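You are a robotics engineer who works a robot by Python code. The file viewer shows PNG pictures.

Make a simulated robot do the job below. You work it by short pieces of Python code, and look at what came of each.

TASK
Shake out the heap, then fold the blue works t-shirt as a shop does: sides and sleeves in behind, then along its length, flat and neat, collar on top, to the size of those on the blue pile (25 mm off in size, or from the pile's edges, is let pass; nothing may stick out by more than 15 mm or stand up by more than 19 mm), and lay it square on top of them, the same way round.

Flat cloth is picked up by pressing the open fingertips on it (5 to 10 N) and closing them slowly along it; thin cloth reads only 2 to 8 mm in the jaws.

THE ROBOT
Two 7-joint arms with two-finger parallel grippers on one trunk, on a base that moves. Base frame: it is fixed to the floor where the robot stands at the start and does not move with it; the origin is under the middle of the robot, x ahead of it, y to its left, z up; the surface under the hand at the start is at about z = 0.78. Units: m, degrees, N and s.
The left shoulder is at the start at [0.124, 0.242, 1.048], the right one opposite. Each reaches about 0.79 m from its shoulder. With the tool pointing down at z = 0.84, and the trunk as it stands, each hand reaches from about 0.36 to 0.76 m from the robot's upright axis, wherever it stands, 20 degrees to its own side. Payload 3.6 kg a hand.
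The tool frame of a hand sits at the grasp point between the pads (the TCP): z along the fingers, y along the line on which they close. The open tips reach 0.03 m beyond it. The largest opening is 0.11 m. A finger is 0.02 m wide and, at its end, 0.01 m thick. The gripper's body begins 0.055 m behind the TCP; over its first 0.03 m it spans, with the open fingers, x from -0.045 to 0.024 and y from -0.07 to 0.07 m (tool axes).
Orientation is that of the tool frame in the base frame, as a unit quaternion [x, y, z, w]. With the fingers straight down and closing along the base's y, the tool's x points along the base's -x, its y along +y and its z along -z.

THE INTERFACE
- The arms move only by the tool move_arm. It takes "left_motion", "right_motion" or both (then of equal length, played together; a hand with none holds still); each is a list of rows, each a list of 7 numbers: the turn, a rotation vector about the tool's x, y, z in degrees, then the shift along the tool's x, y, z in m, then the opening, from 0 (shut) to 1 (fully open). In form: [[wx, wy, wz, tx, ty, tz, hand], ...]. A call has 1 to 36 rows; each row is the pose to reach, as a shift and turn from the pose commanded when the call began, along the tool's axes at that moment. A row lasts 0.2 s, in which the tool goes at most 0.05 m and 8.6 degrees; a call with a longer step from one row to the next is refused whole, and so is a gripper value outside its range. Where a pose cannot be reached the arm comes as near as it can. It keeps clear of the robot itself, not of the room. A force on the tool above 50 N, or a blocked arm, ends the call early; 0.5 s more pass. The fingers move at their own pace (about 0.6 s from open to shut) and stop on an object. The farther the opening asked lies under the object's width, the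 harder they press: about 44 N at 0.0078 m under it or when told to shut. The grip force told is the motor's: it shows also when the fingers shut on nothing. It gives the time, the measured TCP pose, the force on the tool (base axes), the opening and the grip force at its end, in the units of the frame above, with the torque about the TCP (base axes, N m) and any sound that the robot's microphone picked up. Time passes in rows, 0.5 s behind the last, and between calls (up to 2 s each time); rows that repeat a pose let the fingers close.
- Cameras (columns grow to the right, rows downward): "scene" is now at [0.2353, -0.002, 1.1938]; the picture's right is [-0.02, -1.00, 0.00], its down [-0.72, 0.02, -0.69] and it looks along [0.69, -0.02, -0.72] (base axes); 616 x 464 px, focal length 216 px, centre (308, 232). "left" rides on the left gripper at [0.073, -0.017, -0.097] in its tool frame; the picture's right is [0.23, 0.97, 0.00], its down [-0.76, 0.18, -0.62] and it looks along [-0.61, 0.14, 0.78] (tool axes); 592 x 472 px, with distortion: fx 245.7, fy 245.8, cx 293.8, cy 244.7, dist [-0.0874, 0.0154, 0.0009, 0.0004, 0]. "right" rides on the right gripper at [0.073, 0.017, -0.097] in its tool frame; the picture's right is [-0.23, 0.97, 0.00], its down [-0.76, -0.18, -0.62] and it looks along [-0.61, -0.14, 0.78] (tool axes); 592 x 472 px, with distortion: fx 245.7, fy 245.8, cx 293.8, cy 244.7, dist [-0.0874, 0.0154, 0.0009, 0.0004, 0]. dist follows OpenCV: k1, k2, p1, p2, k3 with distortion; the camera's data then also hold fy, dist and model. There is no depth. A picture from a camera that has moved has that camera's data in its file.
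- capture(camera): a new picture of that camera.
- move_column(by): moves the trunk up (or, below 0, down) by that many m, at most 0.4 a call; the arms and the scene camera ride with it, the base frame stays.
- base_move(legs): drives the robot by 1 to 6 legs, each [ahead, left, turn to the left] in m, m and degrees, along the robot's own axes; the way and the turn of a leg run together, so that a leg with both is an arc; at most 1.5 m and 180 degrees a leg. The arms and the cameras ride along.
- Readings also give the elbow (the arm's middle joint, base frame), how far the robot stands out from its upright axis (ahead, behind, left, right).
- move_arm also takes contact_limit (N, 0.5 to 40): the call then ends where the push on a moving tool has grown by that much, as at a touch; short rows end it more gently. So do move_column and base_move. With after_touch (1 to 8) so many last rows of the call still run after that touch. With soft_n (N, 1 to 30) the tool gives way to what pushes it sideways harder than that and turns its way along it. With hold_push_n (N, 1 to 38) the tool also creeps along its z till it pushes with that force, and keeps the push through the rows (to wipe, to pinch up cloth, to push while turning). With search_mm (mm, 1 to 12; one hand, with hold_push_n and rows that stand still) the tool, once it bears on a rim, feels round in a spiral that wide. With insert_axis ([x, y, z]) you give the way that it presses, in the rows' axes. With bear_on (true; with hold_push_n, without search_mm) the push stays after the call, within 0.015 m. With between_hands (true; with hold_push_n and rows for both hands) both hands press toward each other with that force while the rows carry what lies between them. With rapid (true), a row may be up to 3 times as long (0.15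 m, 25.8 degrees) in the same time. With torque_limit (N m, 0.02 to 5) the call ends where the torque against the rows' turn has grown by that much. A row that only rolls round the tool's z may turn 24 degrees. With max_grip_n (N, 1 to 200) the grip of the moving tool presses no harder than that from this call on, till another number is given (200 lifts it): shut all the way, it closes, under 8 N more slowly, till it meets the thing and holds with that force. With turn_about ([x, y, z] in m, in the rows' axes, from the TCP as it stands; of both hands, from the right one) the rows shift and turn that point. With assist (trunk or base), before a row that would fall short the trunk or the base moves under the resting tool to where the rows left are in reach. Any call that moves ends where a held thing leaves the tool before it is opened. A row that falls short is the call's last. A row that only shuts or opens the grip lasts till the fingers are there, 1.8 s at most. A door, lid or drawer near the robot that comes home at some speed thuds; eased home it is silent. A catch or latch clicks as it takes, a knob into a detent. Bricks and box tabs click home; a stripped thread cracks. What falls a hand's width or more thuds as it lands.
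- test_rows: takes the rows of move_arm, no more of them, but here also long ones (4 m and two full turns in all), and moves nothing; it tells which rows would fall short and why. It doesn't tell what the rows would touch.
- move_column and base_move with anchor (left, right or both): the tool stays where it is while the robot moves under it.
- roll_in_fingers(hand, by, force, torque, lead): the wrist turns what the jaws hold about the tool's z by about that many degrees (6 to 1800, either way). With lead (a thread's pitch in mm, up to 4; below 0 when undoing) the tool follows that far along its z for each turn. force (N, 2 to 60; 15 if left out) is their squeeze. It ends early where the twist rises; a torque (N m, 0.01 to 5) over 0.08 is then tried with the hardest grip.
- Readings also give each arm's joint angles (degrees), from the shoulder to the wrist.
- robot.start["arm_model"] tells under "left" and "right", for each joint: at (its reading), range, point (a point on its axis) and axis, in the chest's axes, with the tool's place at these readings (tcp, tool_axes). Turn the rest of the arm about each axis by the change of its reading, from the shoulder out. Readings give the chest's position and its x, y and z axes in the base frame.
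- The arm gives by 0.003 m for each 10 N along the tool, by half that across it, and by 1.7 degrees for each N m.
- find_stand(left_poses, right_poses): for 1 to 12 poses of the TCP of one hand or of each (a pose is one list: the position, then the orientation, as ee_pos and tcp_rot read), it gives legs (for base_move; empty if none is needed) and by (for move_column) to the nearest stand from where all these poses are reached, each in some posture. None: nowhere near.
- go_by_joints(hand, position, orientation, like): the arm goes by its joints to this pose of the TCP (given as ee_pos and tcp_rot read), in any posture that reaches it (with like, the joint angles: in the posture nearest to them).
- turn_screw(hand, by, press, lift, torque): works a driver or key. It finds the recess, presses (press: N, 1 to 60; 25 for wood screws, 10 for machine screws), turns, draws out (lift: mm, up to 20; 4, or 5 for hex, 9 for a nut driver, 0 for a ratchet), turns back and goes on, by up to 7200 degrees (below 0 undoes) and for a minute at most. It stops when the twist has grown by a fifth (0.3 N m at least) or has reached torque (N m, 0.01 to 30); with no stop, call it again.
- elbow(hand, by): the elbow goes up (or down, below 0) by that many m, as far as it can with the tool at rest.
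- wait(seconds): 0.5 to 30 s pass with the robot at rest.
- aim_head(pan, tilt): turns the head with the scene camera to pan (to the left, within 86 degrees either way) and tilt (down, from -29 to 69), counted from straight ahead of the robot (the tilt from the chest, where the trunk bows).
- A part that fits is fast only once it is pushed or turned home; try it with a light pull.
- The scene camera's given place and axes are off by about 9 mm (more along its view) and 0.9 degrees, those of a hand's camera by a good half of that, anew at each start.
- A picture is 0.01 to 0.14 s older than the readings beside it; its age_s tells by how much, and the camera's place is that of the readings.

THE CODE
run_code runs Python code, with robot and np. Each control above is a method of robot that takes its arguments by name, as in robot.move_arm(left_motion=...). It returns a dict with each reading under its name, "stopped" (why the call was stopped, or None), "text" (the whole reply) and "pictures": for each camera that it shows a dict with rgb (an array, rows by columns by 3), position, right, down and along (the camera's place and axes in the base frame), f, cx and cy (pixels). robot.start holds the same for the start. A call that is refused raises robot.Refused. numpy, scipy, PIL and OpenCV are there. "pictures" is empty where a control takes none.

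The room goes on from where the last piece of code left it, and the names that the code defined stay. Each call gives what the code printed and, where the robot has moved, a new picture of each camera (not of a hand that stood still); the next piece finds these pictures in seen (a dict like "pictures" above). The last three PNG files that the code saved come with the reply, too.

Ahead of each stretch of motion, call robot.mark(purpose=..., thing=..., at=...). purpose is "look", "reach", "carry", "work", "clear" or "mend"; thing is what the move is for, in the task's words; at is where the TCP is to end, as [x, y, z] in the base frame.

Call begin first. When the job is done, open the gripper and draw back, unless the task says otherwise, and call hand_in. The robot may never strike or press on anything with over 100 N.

Request:
begin()

```text
The code runs in /workdir/runs/start0.
t: 0.0
left_ee_pos: [0.5069, 0.2741, 1.0298]
left_tcp_rot: [0.003, 1.0, -0.001, 0.001]
left_force: [0.0, 0.0, 0.0]
left_ft_torque: [0.0, 0.0, 0.0]
left_width: 0.11
left_finger_force: 0.1
left_joint angles: [132.1, 53.3, -91.0, 102.8, 158.0, -132.5, 100.3]
left_elbow: [0.3141, 0.475, 1.136]
right_ee_pos: [0.4588, -0.1244, 1.0378]
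right_tcp_rot: [0.002, 1.0, 0.002, 0.0]
right_force: [0.0, 0.0, 0.0]
right_ft_torque: [0.0, 0.0, 0.0]
right_width: 0.11
right_finger_force: 0.1
right_joint angles: [141.3, 34.2, -97.3, 108.8, -96.4, 113.2, -143.5]
right_elbow: [0.3531, -0.3931, 1.1992]
trunk travel left (down, up): [-0.166, 0.597]
robot x, y, heading: [0.0028, -0.0021, -0.1]
stands out: [0.56, 0.27, 0.54, 0.46]
chest position: [0.1057, 0.0002, 1.0531]
chest axes: [[0.9563, 0.0, -0.2924], [0.0, 1.0, -0.0001], [0.2924, 0.0001, 0.9563]]
head pan, tilt: [-1.3, 46.1]
at 0 s; pictures: scene, right, left
```

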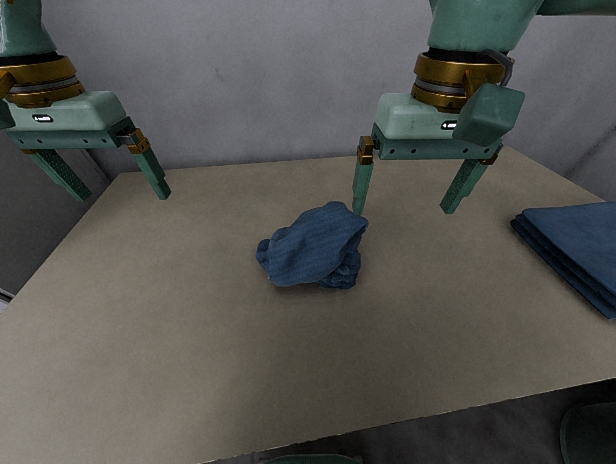

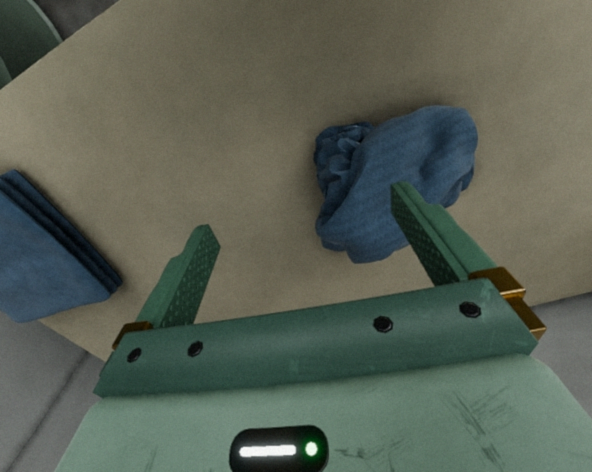

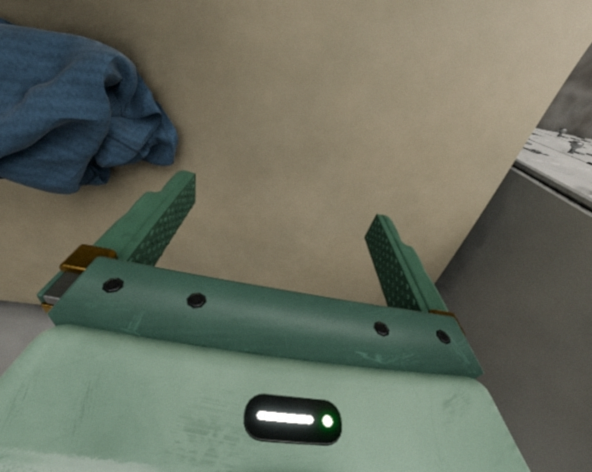

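```python
import numpy as np, cv2
from PIL import Image
s=robot.start
print(s.keys())
for k,v in s['pictures'].items():
    print(k,{a:(b if a!='rgb' else b.shape) for a,b in v.items()})
print(s['arm_model'])
def save(img,name,sc=2,crop=None):
    a=img
    if crop: a=a[crop[1]:crop[3],crop[0]:crop[2]]
    a=cv2.resize(a,None,fx=sc,fy=sc,interpolation=cv2.INTER_CUBIC)
    Image.fromarray(a).save(name)
save(s['pictures']['scene']['rgb'],'a.png',2)
print([m for m in dir(robot) if not m.startswith('_')])
```

```text
dict_keys(['stopped', 'text', 't', 'left_ee_pos', 'left_tcp_rot', 'left_force', 'left_ft_torque', 'left_width', 'left_finger_force', 'left_joint angles', 'left_elbow', 'right_ee_pos', 'right_tcp_rot', 'right_force', 'right_ft_torque', 'right_width', 'right_finger_force', 'right_joint angles', 'right_elbow', 'trunk travel left (down, up)', 'robot x, y, heading', 'stands out', 'chest position', 'chest axes', 'head pan, tilt', 'pictures', 'arm_model'])
scene {'position': array([ 0.2353, -0.002 ,  1.1938]), 'right': array([-2.340e-02, -9.997e-01,  1.000e-04]), 'down': array([-0.7211,  0.0168, -0.6927]), 'along': array([ 0.6925, -0.0162, -0.7213]), 'f': 215.9, 'cx': 308.0, 'cy': 232.0, 'age_s': 0.056, 'rgb': (464, 616, 3)}
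right {'position': array([ 0.3867, -0.1071,  1.1348]), 'right': array([0.2305, 0.9731, 0.0048]), 'down': array([ 0.7617, -0.1835,  0.6215]), 'along': array([ 0.6056, -0.1396, -0.7835]), 'f': 245.7, 'cx': 293.8, 'cy': 244.7, 'fy': 245.8, 'dist': array([-0.0874,  0.0154,  0.0009,  0.0004,  0.    ]), 'model': 'radial', 'age_s': 0.023, 'rgb': (472, 592, 3)}
left {'position': array([0.433 , 0.2578, 1.1271]), 'right': array([-0.2218,  0.9751, -0.0014]), 'down': array([0.7619, 0.1742, 0.6238]), 'along': array([ 0.6086,  0.1373, -0.7816]), 'f': 245.7, 'cx': 293.8, 'cy': 244.7, 'fy': 245.8, 'dist': array([-0.0874,  0.0154,  0.0009,  0.0004,  0.    ]), 'model': 'radial', 'age_s': 0.048, 'rgb': (472, 592, 3)}
{'left': {'at': [132.08, 53.34, -91.01, 102.84, 157.98, -132.54, 100.3], 'range': [[-66.0, 170.0], [-23.0, 147.0], [-147.0, 147.0], [2.0, 144.0], [-164.0, 164.0], [-164.0, 164.0], [-172.0, 172.0]], 'point': [[0.0192, 0.1736, 0.0001], [0.0192, 0.2416, 0.0001], [0.0607, 0.3167, 0.0376], [0.1751, 0.4745, 0.1404], [0.2371, 0.4234, 0.1941], [0.3336, 0.2744, 0.2769], [0.3498, 0.2743, 0.2244]], 'axis': [[0.0, -1.0, -0.0001], [-0.6707, -0.0001, 0.7417], [-0.4429, -0.8021, -0.4005], [0.6601, 0.0106, -0.7511], [-0.4931, 0.7604, -0.4227], [-0.9605, 0.161, 0.2269], [-0.2946, 0.0025, 0.9556]], 'slides': [False, False, False, False, False, False, False], 'tcp': [0.3896, 0.274, 0.0953], 'tool_axes': [[-0.9556, 0.0058, -0.2946], [0.0063, 1.0, -0.0007], [0.2946, -0.0025, -0.9556]]}, 'right': {'at': [141.33, 34.18, -97.29, 108.77, -96.43, 113.16, -143.46], 'range': [[-66.0, 170.0], [-23.0, 147.0], [-147.0, 147.0], [2.0, 144.0], [-164.0, 164.0], [-164.0, 164.0], [-172.0, 172.0]], 'point': [[0.0192, -0.1738, 0.0001], [0.0192, -0.2418, 0.0001], [0.0676, -0.2944, 0.0606], [0.1934, -0.3931, 0.2121],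 [0.2355, -0.3127, 0.2452], [0.2859, -0.1251, 0.2705], [0.302, -0.1249, 0.2179]], 'axis': [[0.0, -1.0, -0.0001], [0.7812, 0.0001, -0.6243], [0.5165, -0.5618, 0.6462], [-0.7304, 0.1049, 0.675], [0.2571, 0.9577, 0.1293], [-0.3451, 0.6994, -0.6259], [0.2926, 0.0038, -0.9562]], 'slides': [False, False, False, False, False, False, False], 'tcp': [0.3415, -0.1244, 0.0888], 'tool_axes': [[-0.9562, 0.0035, -0.2926], [0.0022, 1.0, 0.0047], [0.2926, 0.0038, -0.9562]]}}
['Refused', 'start']
at 0 s; pictures: a.png
```

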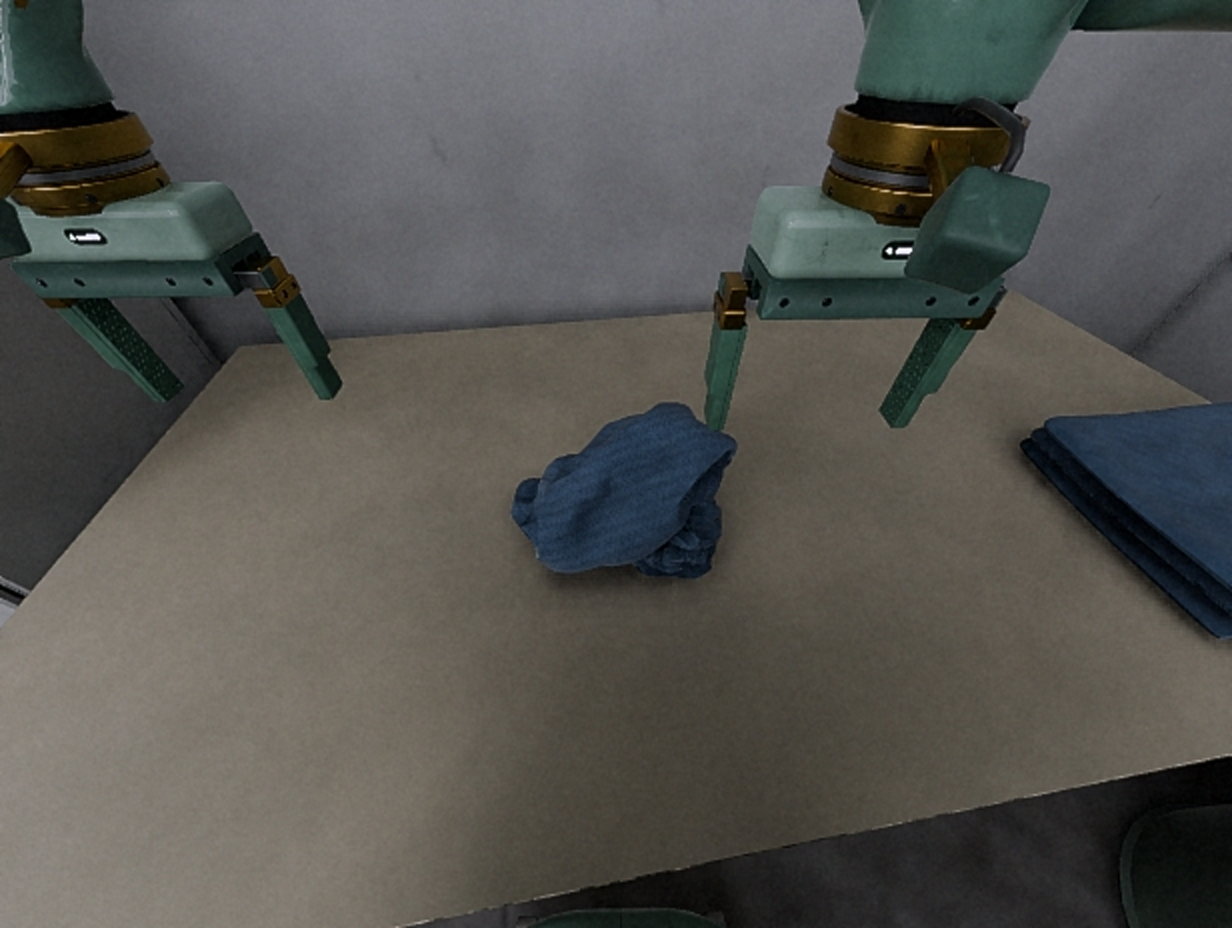

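```python
from scipy.spatial.transform import Rotation as Rot
ZT=0.78
def ray(p,u,v):
    u=np.atleast_1d(np.array(u,float));v=np.atleast_1d(np.array(v,float))
    if 'dist' in p and p['dist'] is not None:
        K=np.array([[p['f'],0,p['cx']],[0,p.get('fy',p['f']),p['cy']],[0,0,1]])
        n=cv2.undistortPoints(np.stack([u,v],1).reshape(-1,1,2),K,np.array(p['dist'])).reshape(-1,2)
        x,y=n[:,0],n[:,1]
    else:
        x=(u-p['cx'])/p['f'];y=(v-p['cy'])/p['f']
    return x[:,None]*np.array(p['right'])+y[:,None]*np.array(p['down'])+np.array(p['along'])
def hit(p,u,v,z=None):
    z=ZT if z is None else z
    d=ray(p,u,v);o=np.array(p['position'])
    t=(z-o[2])/d[:,2]
    r=o+t[:,None]*d
    return r[0] if len(r)==1 else r
def proj(p,P):
    P=np.atleast_2d(P)-np.array(p['position'])
    zc=P@np.array(p['along']);x=P@np.array(p['right'])/zc;y=P@np.array(p['down'])/zc
    bad=zc<=0.01
    if 'dist' in p and p['dist'] is not None:
        k1,k2,p1,p2,k3=p['dist'];r2=x*x+y*y
        bad=bad|(r2>3.5)
        f=1+k1*r2+k2*r2**2+k3*r2**3
        x,y=x*f+2*p1*x*y+p2*(r2+2*x*x),y*f+p1*(r2+2*y*y)+2*p2*x*y
    u=x*p['f']+p['cx'];v=y*p.get('fy',p['f'])+p['cy']
    u[bad]=-1e4;v[bad]=-1e4
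    return np.stack([u,v],1)
def ortho(p,name,xr=(0.2,1.1),yr=(-0.9,0.7),z=None,res=0.0012,grid=0.1,gain=1.0,marks=None):
    z=ZT if z is None else z
    xs=np.arange(xr[1],xr[0],-res);ys=np.arange(yr[1],yr[0],-res)
    X,Y=np.meshgrid(xs,ys,indexing='ij')
    uv=proj(p,np.stack([X.ravel(),Y.ravel(),np.full(X.size,z)],1)).astype(np.float32)
    im=cv2.remap(p['rgb'],uv[:,0].reshape(X.shape),uv[:,1].reshape(X.shape),cv2.INTER_CUBIC)
    im=np.clip(255*((im/255.)*gain)**0.85,0,255).astype(np.uint8).copy()
    raw=im.copy()
    if grid:
        ov=im.copy()
        for x in np.arange(np.ceil(xr[0]/grid)*grid,xr[1],grid):
            r=int(round((xr[1]-x)/res));cv2.line(ov,(0,r),(im.shape[1],r),(255,255,0),1)
        for y in np.arange(np.ceil(yr[0]/grid)*grid,yr[1],grid):
            c=int(round((yr[1]-y)/res));cv2.line(ov,(c,0),(c,im.shape[0]),(255,255,0),1)
        im=cv2.addWeighted(im,0.78,ov,0.22,0)
        for x in np.arange(np.ceil(xr[0]/grid)*grid,xr[1],grid):
            r=int(round((xr[1]-x)/res));cv2.putText(im,'%.2f'%x,(2,r-2),0,0.42,(255,255,0),1)
        for y in np.arange(np.ceil(yr[0]/grid)*grid,yr[1],grid):
            c=int(round((yr[1]-y)/res));cv2.putText(im,'%.2f'%y,(c+2,12),0,0.42,(255,255,0),1)
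    if marks is not None:
        for m in marks:
            cv2.drawMarker(im,(int(round((yr[1]-m[1])/res)),int(round((xr[1]-m[0])/res))),(255,0,0),cv2.MARKER_CROSS,10,1)
    if name: Image.fromarray(im).save(name)
    return raw
def tri(p1,uv1,p2,uv2):
    d1=ray(p1,*uv1)[0];d2=ray(p2,*uv2)[0];o1=np.array(p1['position']);o2=np.array(p2['position'])
    t=np.linalg.lstsq(np.stack([d1,-d2],1),o2-o1,rcond=None)[0]
    a=o1+t[0]*d1;b=o2+t[1]*d2
    return (a+b)/2,np.linalg.norm(a-b)
P0=s['pictures']
robot.mark(purpose="look",thing="blue pile",at=[0.4588,-0.1244,1.0378])
r=robot.aim_head(pan=-50,tilt=42)
print(r['text'])
P1=robot.capture(camera='scene')['pictures']['scene']
ortho(P0['scene'],'a.png')
ortho(P1,'b.png',xr=(0.1,1.1),yr=(-1.2,0.2))
save(P1['rgb'],'c.png',2)
```

```text
t: 1.6
left_ee_pos: [0.5066, 0.2742, 1.0301]
left_tcp_rot: [0.003, 1.0, -0.002, 0.0]
left_force: [0.1, -0.1, 0.1]
left_ft_torque: [0.01, 0.02, 0.0]
left_width: 0.11
left_finger_force: 0.1
left_joint angles: [132.2, 53.4, -91.1, 102.8, 158.1, -132.6, 100.3]
left_elbow: [0.3141, 0.475, 1.136]
right_ee_pos: [0.4591, -0.1242, 1.0377]
right_tcp_rot: [0.002, 1.0, 0.002, -0.001]
right_force: [0.0, 0.3, -0.2]
right_ft_torque: [-0.04, 0.0, 0.0]
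right_width: 0.11
right_finger_force: 0.1
right_joint angles: [141.3, 34.1, -97.3, 108.7, -96.4, 113.2, -143.5]
right_elbow: [0.3531, -0.3931, 1.1992]
trunk travel left (down, up): [-0.166, 0.597]
robot x, y, heading: [0.0028, -0.0021, -0.1]
stands out: [0.56, 0.27, 0.54, 0.46]
chest position: [0.1056, 0.0002, 1.0531]
chest axes: [[0.9563, 0.0, -0.2924], [0.0, 1.0, -0.0001], [0.2924, 0.0001, 0.9563]]
head pan, tilt: [-50.0, 42.0]
at 2 s; pictures: scene, a.png, b.png, c.png
```

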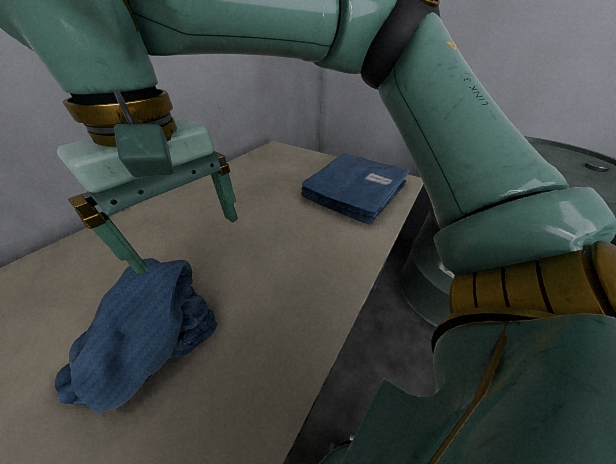

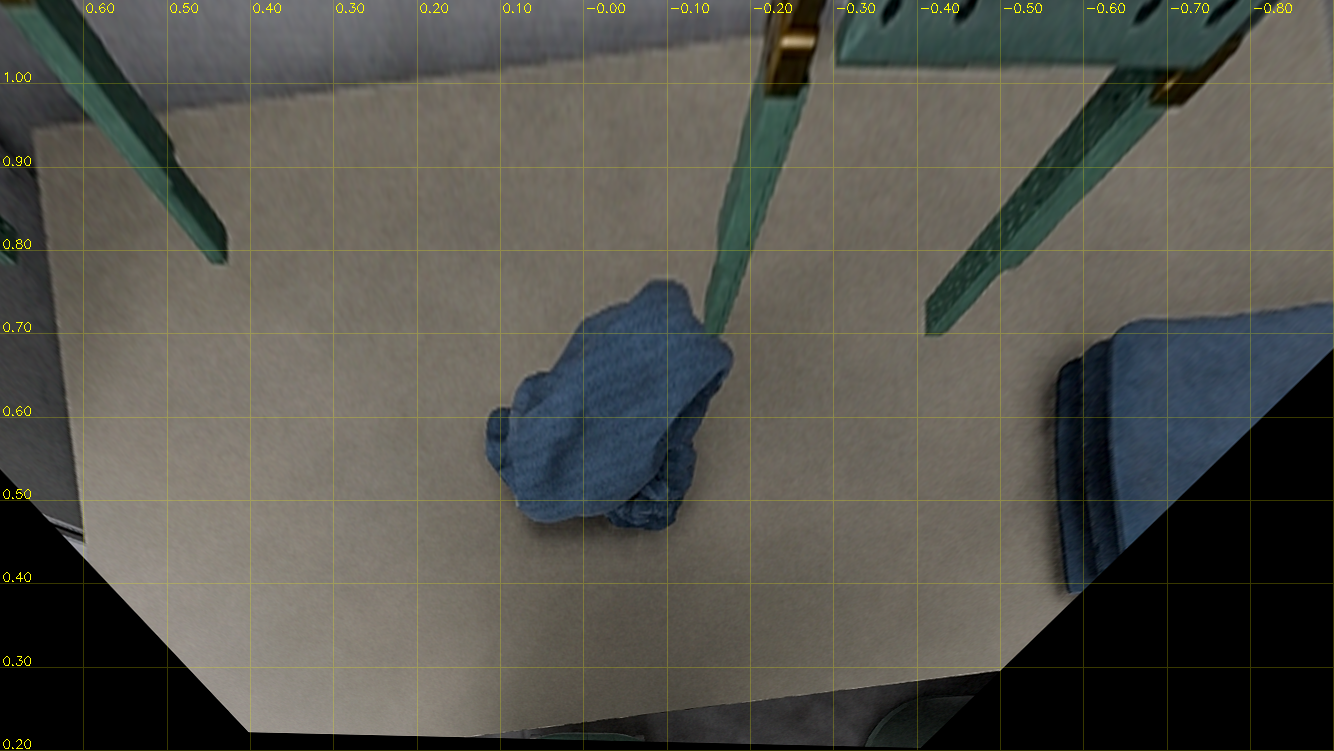

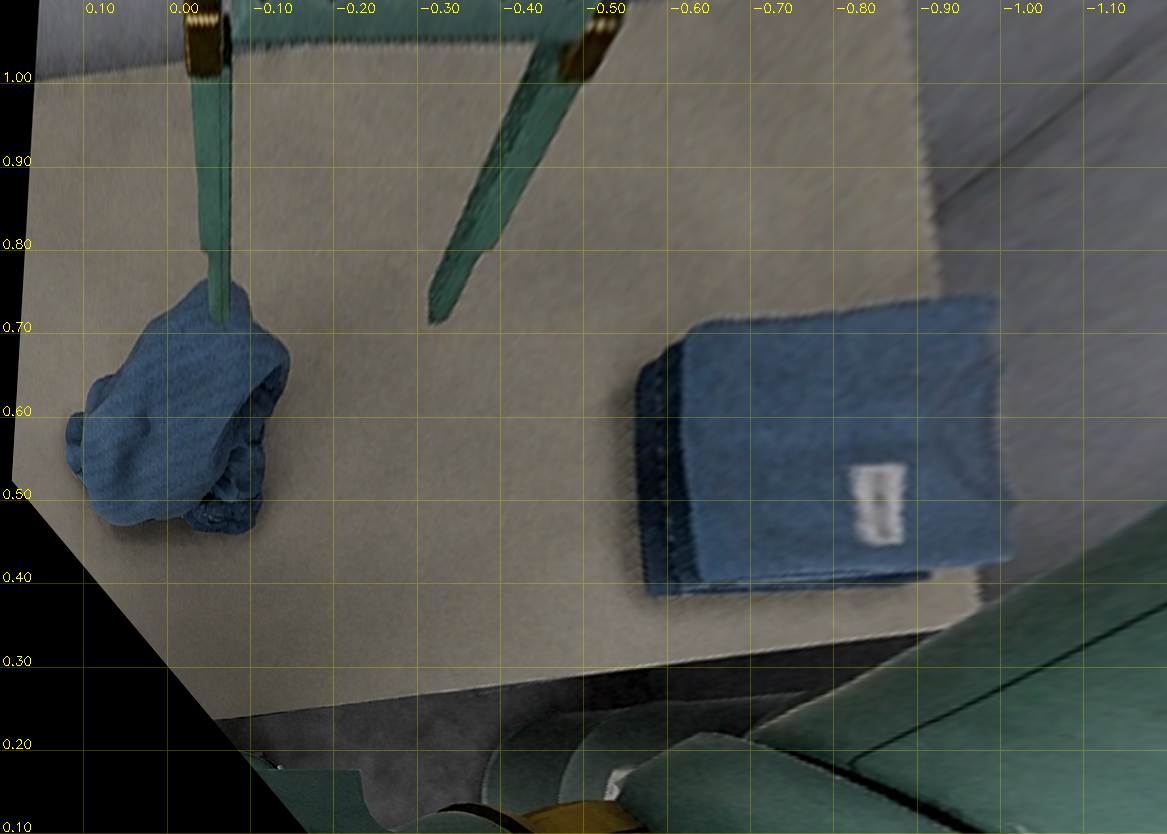

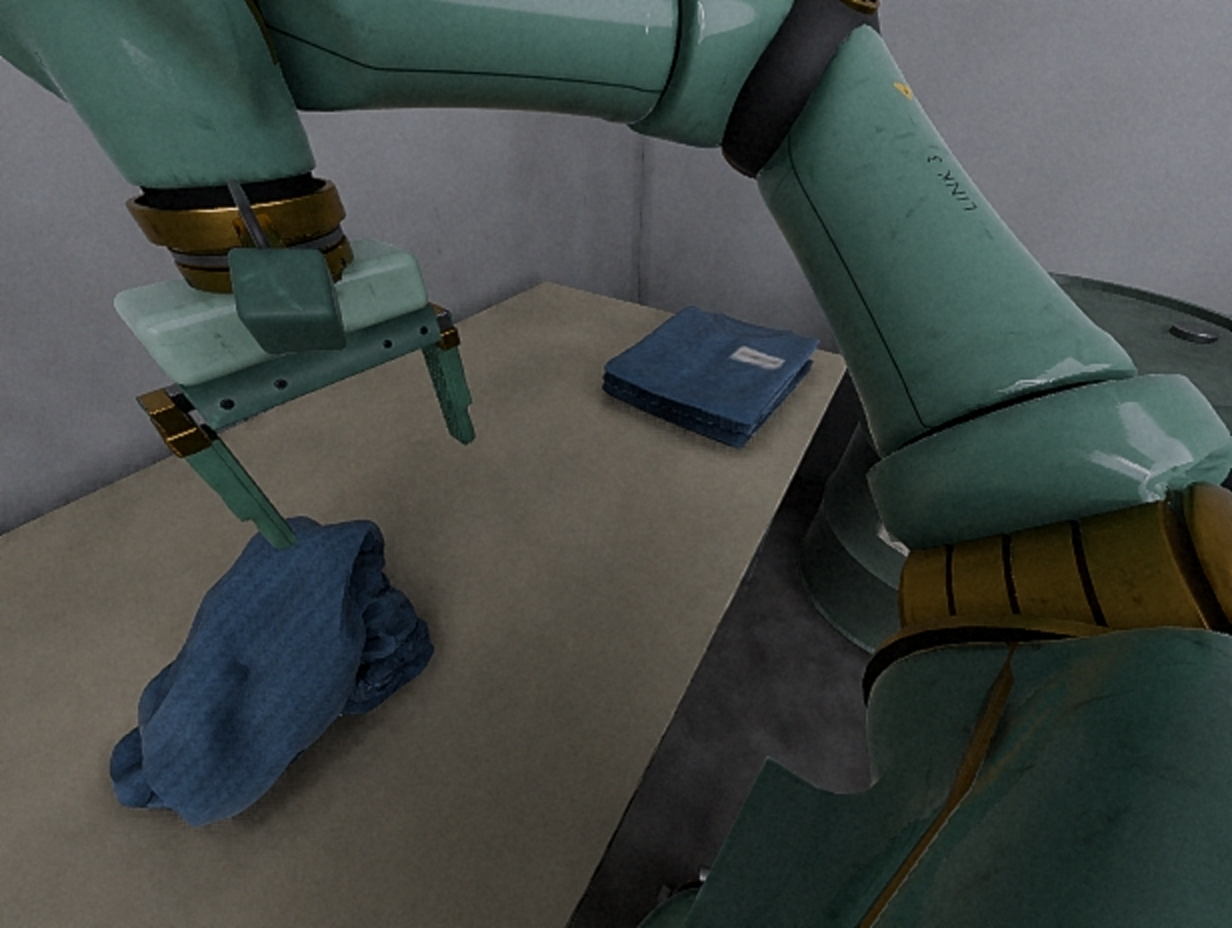

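```python
save(P1['rgb'],'a.png',8,crop=(290,140,430,235))
save(P0['right']['rgb'],'b.png',6,crop=(0,160,140,335))
save(P0['scene']['rgb'],'c.png',7,crop=(496,190,616,330))
print({a:b for a,b in P1.items() if a!='rgb'})
```

```text
{'position': array([ 0.2059, -0.0712,  1.2004]), 'right': array([-7.658e-01, -6.430e-01,  6.000e-04]), 'down': array([-0.4308,  0.5124, -0.7429]), 'along': array([ 0.4774, -0.5692, -0.6694]), 'f': 215.9, 'cx': 308.0, 'cy': 232.0, 'age_s': 0.023}
at 2 s; pictures: a.png, b.png, c.png
```

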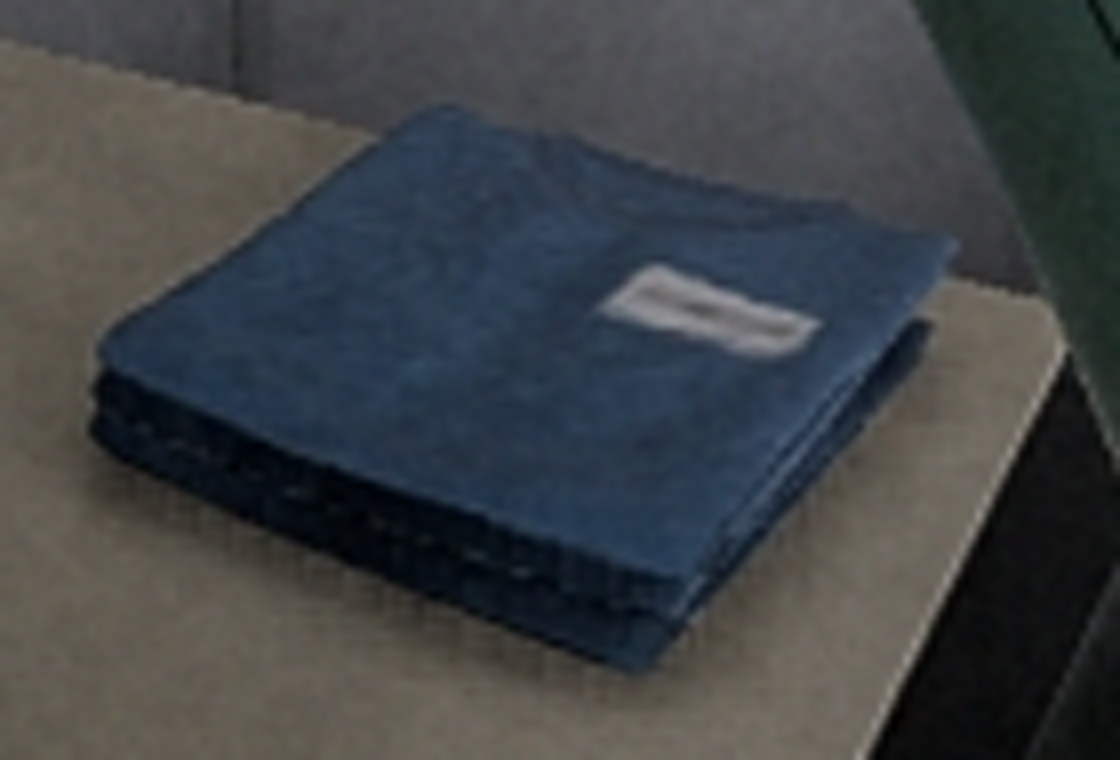

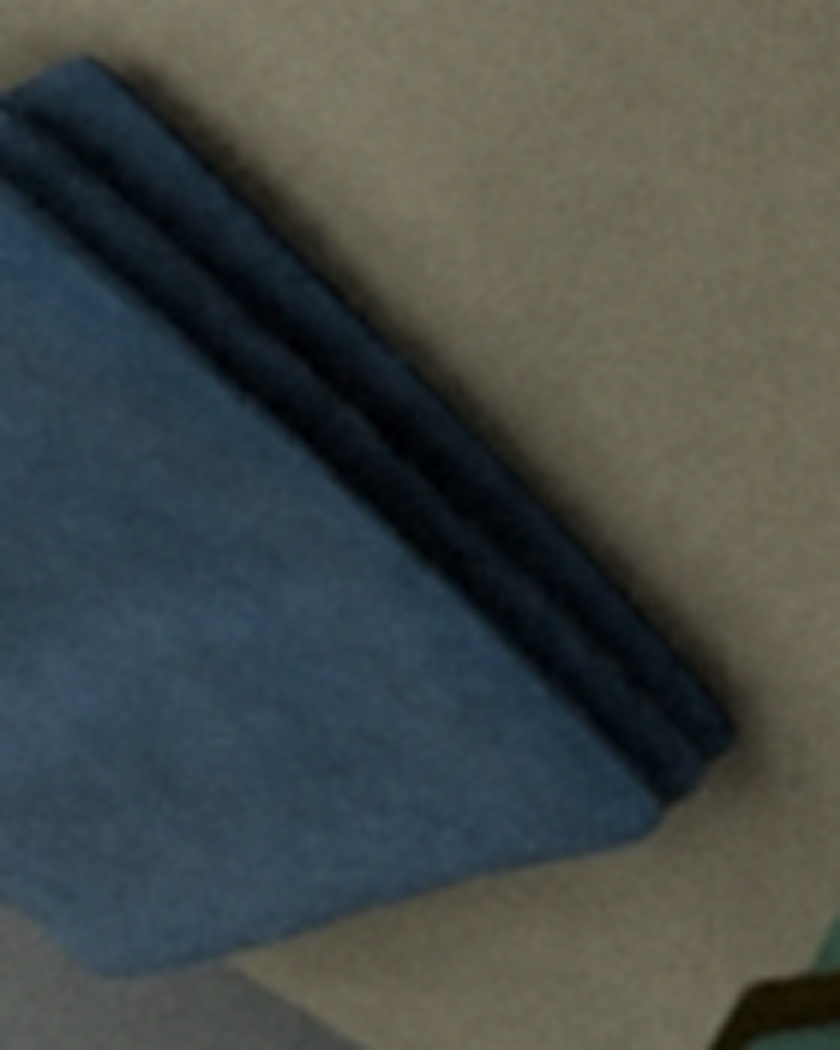

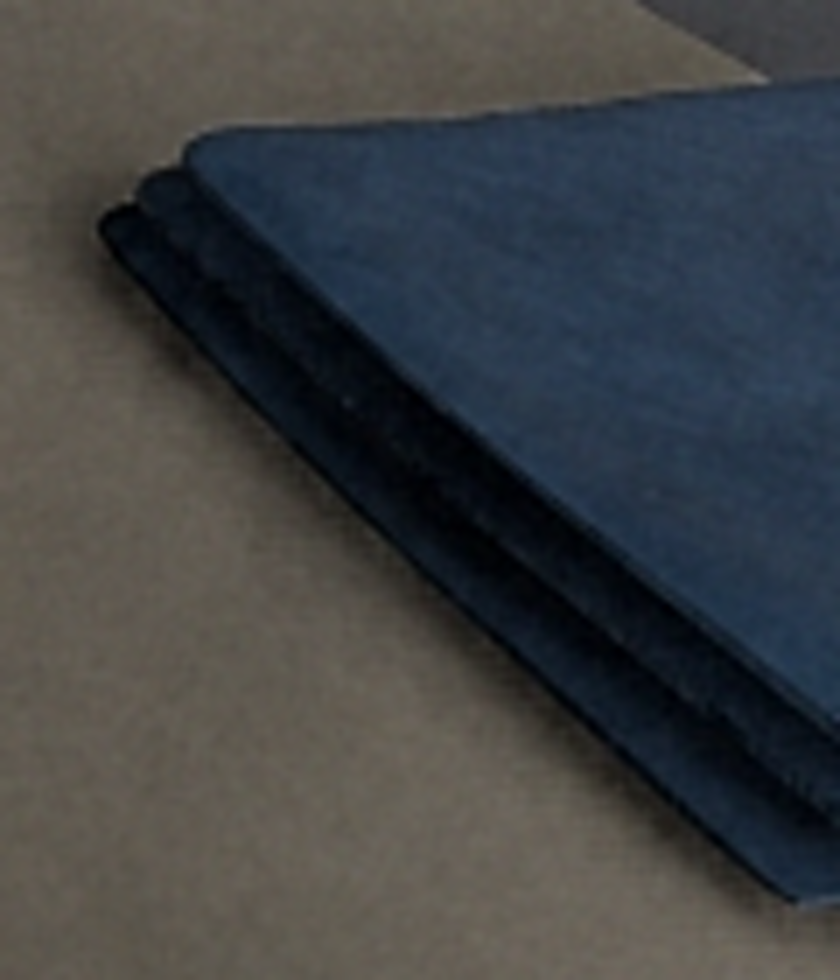

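```python
def z2(u,v,sc,c): return (c[0]+(u+.5)/sc-.5,c[1]+(v+.5)/sc-.5)
A=lambda u,v:z2(u,v,8,(290,140));B=lambda u,v:z2(u,v,6,(0,160));C=lambda u,v:z2(u,v,7,(496,190))
print('top far-left',tri(P1,A(100,352),P0['right'],B(662,820)),tri(P0['scene'],C(187,145),P0['right'],B(662,820)))
print('top far-right',tri(P1,A(445,100),P0['right'],B(105,978)))
print('bot far-left',tri(P1,A(90,432),P0['right'],B(738,738)),tri(P0['scene'],C(100,222),P0['right'],B(738,738)))
print('bot near-left',tri(P1,A(640,675),P0['right'],B(85,55)),tri(P0['scene'],C(795,905),P0['right'],B(85,55)))
for z in (0.81,0.82,0.83):
    c=np.array([hit(P1,*A(*q),z=z) for q in [(98,355),(690,580),(960,240),(445,98)]])
    print(z,c.round(3).tolist(),np.linalg.norm(c-np.roll(c,-1,0),axis=1).round(3))
ortho(P0['right'],'a.png',xr=(0.2,1.1),yr=(-1.0,0.4))
ortho(P0['left'],'b.png',xr=(0.2,1.1),yr=(-0.4,0.8))
```

```text
top far-left (array([ 0.73104816, -0.65928192,  0.75655498]), np.float64(0.00038756774614807763)) (array([ 0.74874862, -0.69461127,  0.73967205]), np.float64(0.01304211358890637))
top far-right (array([ 0.76565876, -1.0350737 ,  0.76386604]), np.float64(0.0007830849019148158))
bot far-left (array([ 0.73501943, -0.65413726,  0.70872255]), np.float64(0.0026058100978407234)) (array([ 0.74661698, -0.68174734,  0.69454188]), np.float64(0.015472468941424749))
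bot near-left (array([ 0.40487389, -0.62930042,  0.73655983]), np.float64(0.0001549640405303257)) (array([ 0.40434655, -0.63827054,  0.73529587]), np.float64(0.008845506477018029))
0.81 [[0.667, -0.586, 0.81], [0.386, -0.603, 0.81], [0.414, -0.948, 0.81], [0.708, -0.935, 0.81]] [0.282 0.346 0.294 0.351]
0.82 [[0.655, -0.573, 0.82], [0.381, -0.59, 0.82], [0.408, -0.925, 0.82], [0.695, -0.913, 0.82]] [0.275 0.337 0.287 0.342]
0.83 [[0.643, -0.56, 0.83], [0.377, -0.576, 0.83], [0.403, -0.903, 0.83], [0.682, -0.891, 0.83]] [0.267 0.328 0.279 0.333]
at 2 s; pictures: a.png, b.png
```

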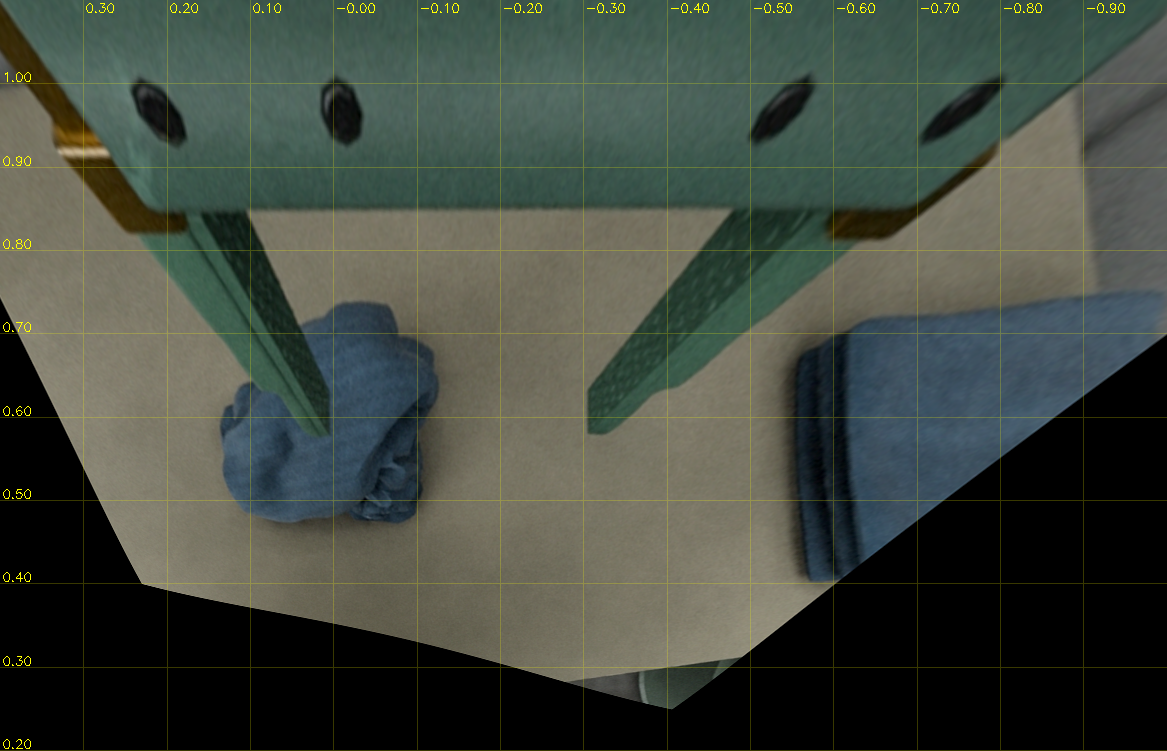

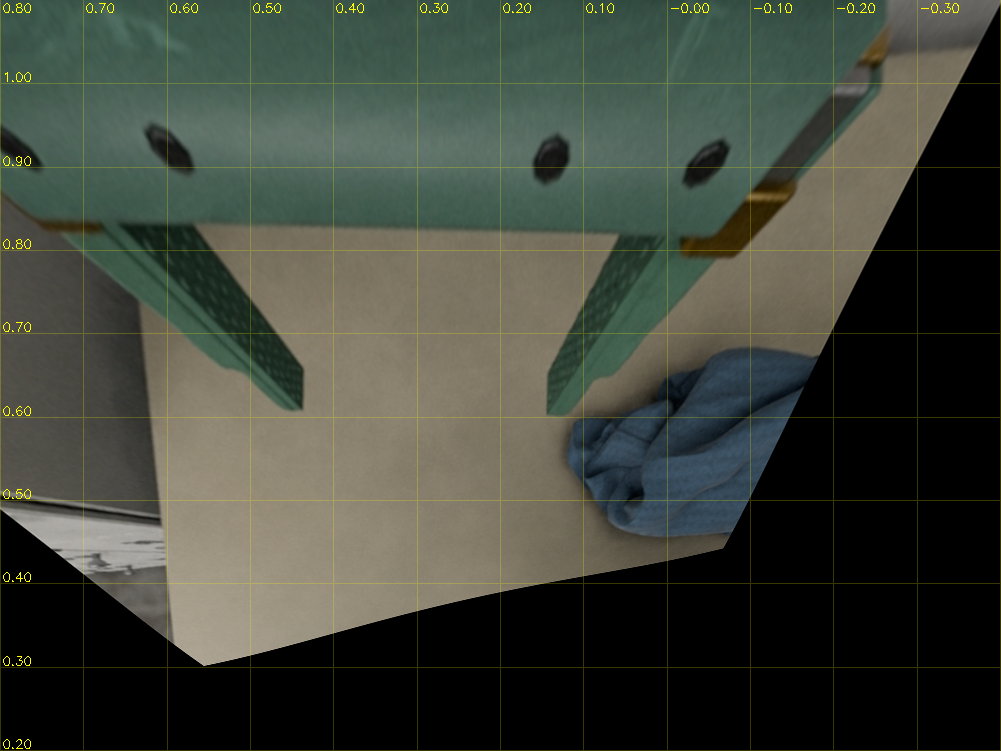

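```python
def enh(img,g=1.8): return np.clip(255*(np.clip(img/255.*g,0,1))**0.9,0,255).astype(np.uint8)
def avg(cam,n=5):
    ps=[robot.capture(camera=cam)['pictures'][cam] for i in range(n)]
    p=dict(ps[-1]);p['rgb']=np.mean([q['rgb'].astype(float) for q in ps],0).round().astype(np.uint8)
    return p
L=avg('left');Rr=avg('right');S=avg('scene')
save(enh(L['rgb']),'a.png',6,crop=(0,10,200,205))
save(enh(Rr['rgb']),'b.png',6,crop=(300,95,490,275))
save(enh(S['rgb']),'c.png',6,crop=(45,245,230,420))
```

```text
at 2 s; pictures: a.png, b.png, c.png
```

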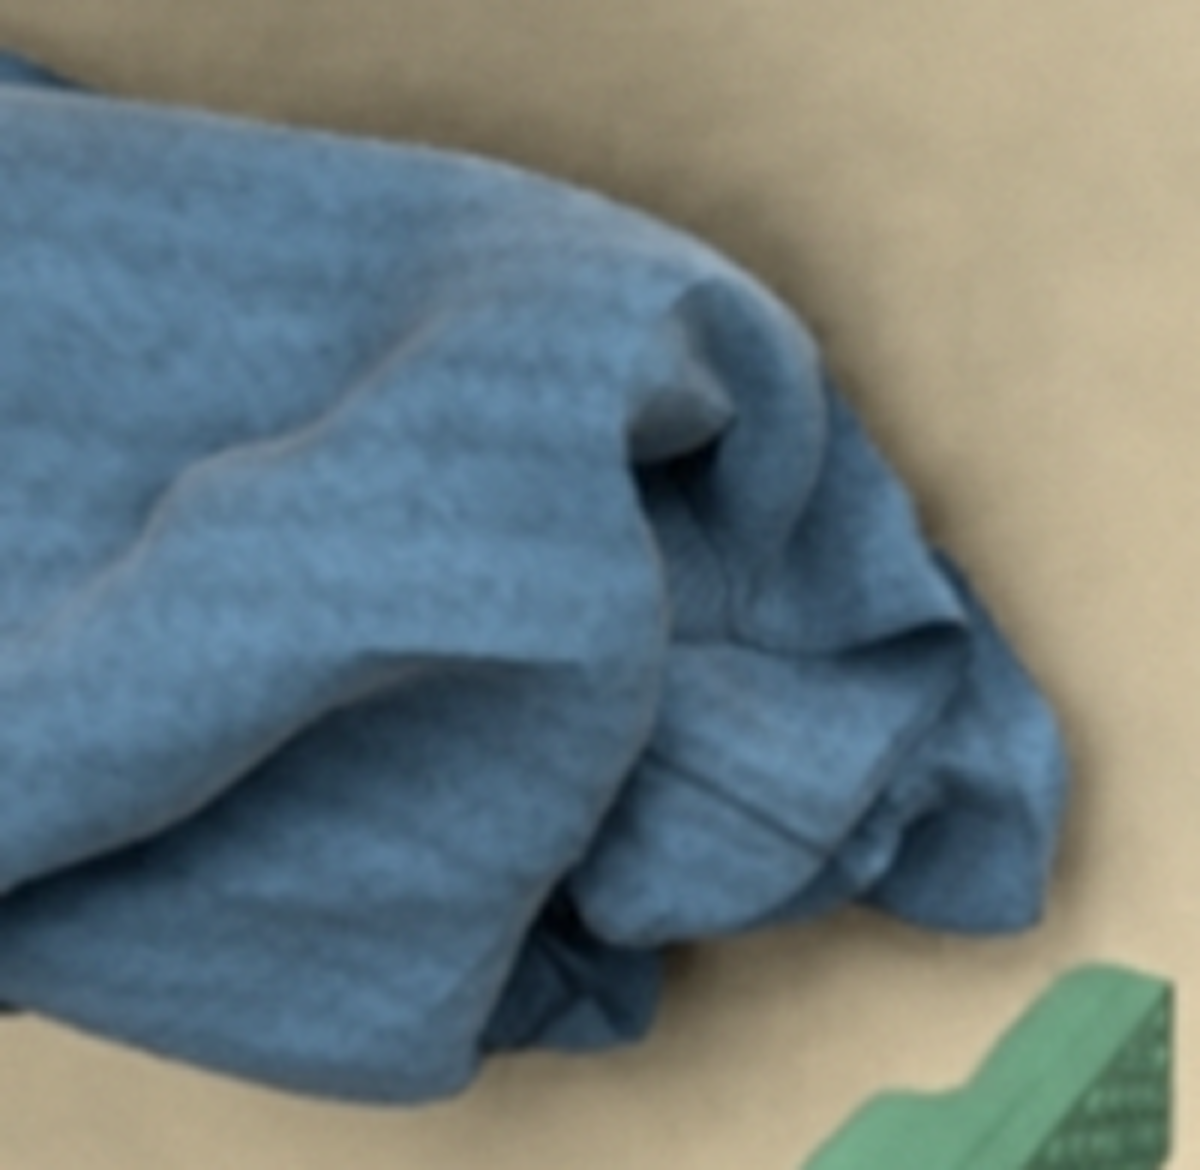

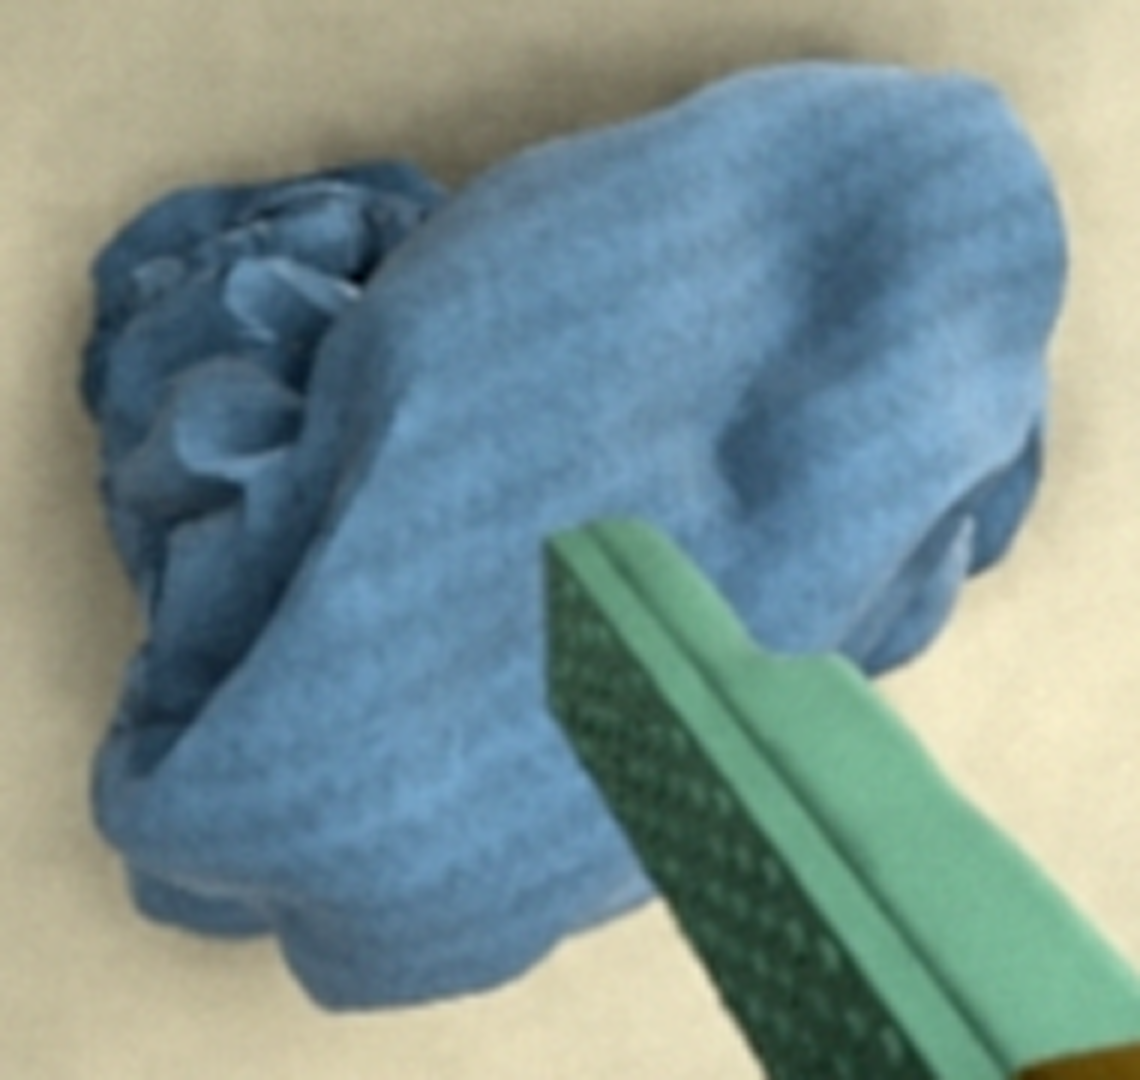

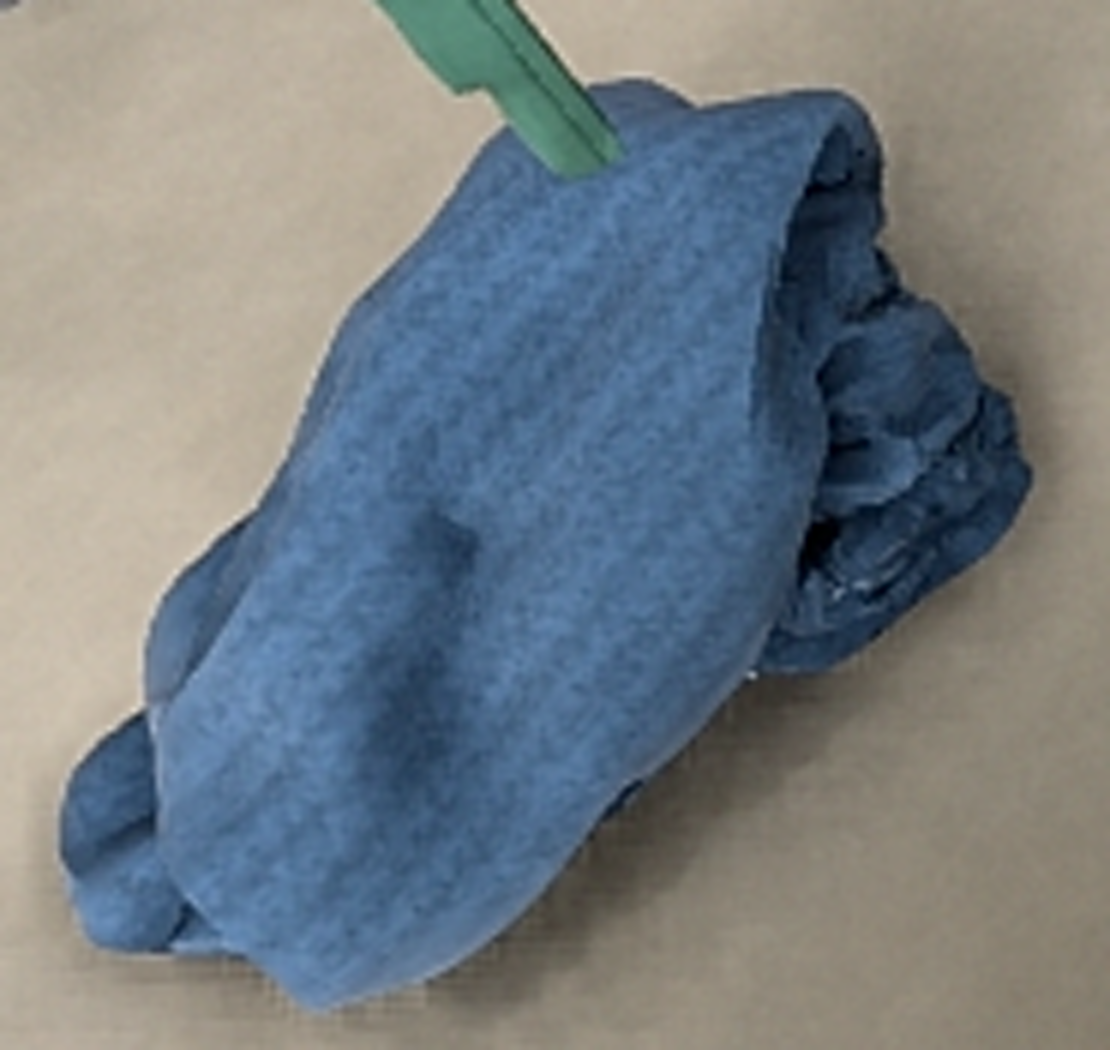

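```python
a=lambda u,v:z2(u,v,6,(0,10));b=lambda u,v:z2(u,v,6,(300,95));c=lambda u,v:z2(u,v,6,(45,245))
print('edge far end',tri(S,c(840,125),Rr,b(145,775)))
print('edge kink',tri(S,c(752,420),Rr,b(405,400)))
print('dimple',tri(S,c(430,510),Rr,b(755,515)))
print('left tip',tri(S,c(320,1008),Rr,b(990,85)))
# table edges
e=hit(P0['scene'],[200,616],[463,378]);print(e, np.degrees(np.arctan2(e[1,0]-e[0,0],-(e[1,1]-e[0,1]))))
e=hit(P0['scene'],[120,350],[173,156.5]);print(e, np.degrees(np.arctan2(e[1,0]-e[0,0],-(e[1,1]-e[0,1]))))
e=hit(P1,[284,423],[463,180]);print(e, np.degrees(np.arctan2(e[1,0]-e[0,0],-(e[1,1]-e[0,1]))))

RD=Rot.from_matrix(np.diag([-1.,1,-1]))
ST={'r':r}
def upd(r):
    ST['r']=r;return r
def pose(h):
    r=ST['r'];return np.array(r[h+'_ee_pos']),Rot.from_quat(r[h+'_tcp_rot'])
def ori(yaw=0,tilt=0,tdir=None):
    # yaw: turn of the hand about the vertical; tilt: fingers lean toward heading tdir (default = yaw)
    tdir=yaw if tdir is None else tdir
    ax=np.array([np.sin(np.radians(tdir)),-np.cos(np.radians(tdir)),0])
    return Rot.from_rotvec(ax*np.radians(tilt))*Rot.from_euler('z',yaw,degrees=True)*RD
def brief(r):
    print('t',r['t'],'stopped',r['stopped'])
    for h in('left','right'):
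        print(h,np.round(r[h+'_ee_pos'],3),'z',Rot.from_quat(r[h+'_tcp_rot']).as_matrix()[:,2].round(2),'F',r[h+'_force'],'w',r[h+'_width'],'gf',r[h+'_finger_force'],'q',r[h+'_joint angles'])
    extra=[l for l in r['text'].split('\n') if not l.startswith(('left_','right_','t:','chest axes','stands out'))]
    print(' | '.join(extra))
OP={'left':1.0,'right':1.0}
def seg(p0,R0,o0,p1,R1,o1,n,ease=False):
    out=[];rv=(R0.inv()*R1).as_rotvec()
    for i in range(1,n+1):
        s=i/n
        if ease: s=0.5*s+0.5*(0.5-0.5*np.cos(np.pi*s))
        out.append((p0+(p1-p0)*s,R0*Rot.from_rotvec(rv*s),o0+(o1-o0)*i/n))
    return out
def plan(W,step=0.04,ang=7.5):
    # W: {hand:[(p,R,o),...]} equal lengths; None keeps the value
    hs=list(W);cur={h:(*pose(h),OP[h]) for h in hs};out={h:[] for h in hs}
    for k in range(len(W[hs[0]])):
        tg={};n=1
        for h in hs:
            w=W[h][k];p=cur[h][0] if w[0] is None else np.array(w[0],float);R=cur[h][1] if w[1] is None else w[1];o=cur[h][2] if w[2] is None else w[2]
            tg[h]=(p,R,o)
            n=max(n,int(np.ceil(np.linalg.norm(p-cur[h][0])/step-1e-6)),int(np.ceil(np.degrees((cur[h][1].inv()*R).magnitude())/ang-1e-6)),w[3] if len(w)>3 else 1)
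        for h in hs:
            out[h]+=seg(*cur[h],*tg[h],n);cur[h]=tg[h]
    return out
def torows(h,traj):
    p0,R0=pose(h)
    return [[*map(float,(R0.inv()*R).as_rotvec(degrees=True)),*map(float,R0.inv().apply(p-p0)),float(np.clip(o,0,1))] for p,R,o in traj]
def test(T):
    n=len(next(iter(T.values())));idx=np.unique(np.linspace(0,n-1,min(n,36)).round().astype(int))
    t=robot.test_rows(**{h+'_motion':torows(h,[T[h][i] for i in idx]) for h in T});print(t['text'][:900]);return t
def run(T,quiet=False,**kw):
    n=len(next(iter(T.values())));k=int(np.ceil(n/36));cuts=np.linspace(0,n,k+1).round().astype(int)
    for i,j in zip(cuts[:-1],cuts[1:]):
        r=upd(robot.move_arm(**{h+'_motion':torows(h,T[h][i:j]) for h in T},**kw))
        for h in T: OP[h]=T[h][j-1][2]
        if r['stopped']: break
    if not quiet: brief(r)
    return r
T=plan({'right':[([0.55,-0.06,0.95],ori(0),0.7),([0.55,-0.06,0.86],None,None)]})
t=test(T);print(t.keys())
```

```text
edge far end (array([ 0.55671116, -0.11493646,  0.87978966]), np.float64(0.014223139610676921))
edge kink (array([ 0.49794032, -0.05198849,  0.85808889]), np.float64(0.012633596997517229))
dimple (array([0.52877882, 0.01125737, 0.8700607 ]), np.float64(0.013746936017359051))
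left tip (array([0.47553931, 0.08407305, 0.80546881]), np.float64(0.01498570032210231))
[[ 0.21625012  0.13999563  0.78      ]
 [ 0.29495025 -0.49977465  0.78      ]] 7.0128994031222245
[[ 0.94294547  0.65881837  0.78      ]
 [ 1.04737538 -0.1890576   0.78      ]] 7.021557013296432
[[ 0.23506832 -0.0566975   0.78      ]
 [ 0.35449788 -0.95900737  0.78      ]] 7.53983153547974
every row is in reach
dict_keys(['stopped', 'text', 'every row is in reach', 'pictures'])
at 2 s; pictures: scene
```

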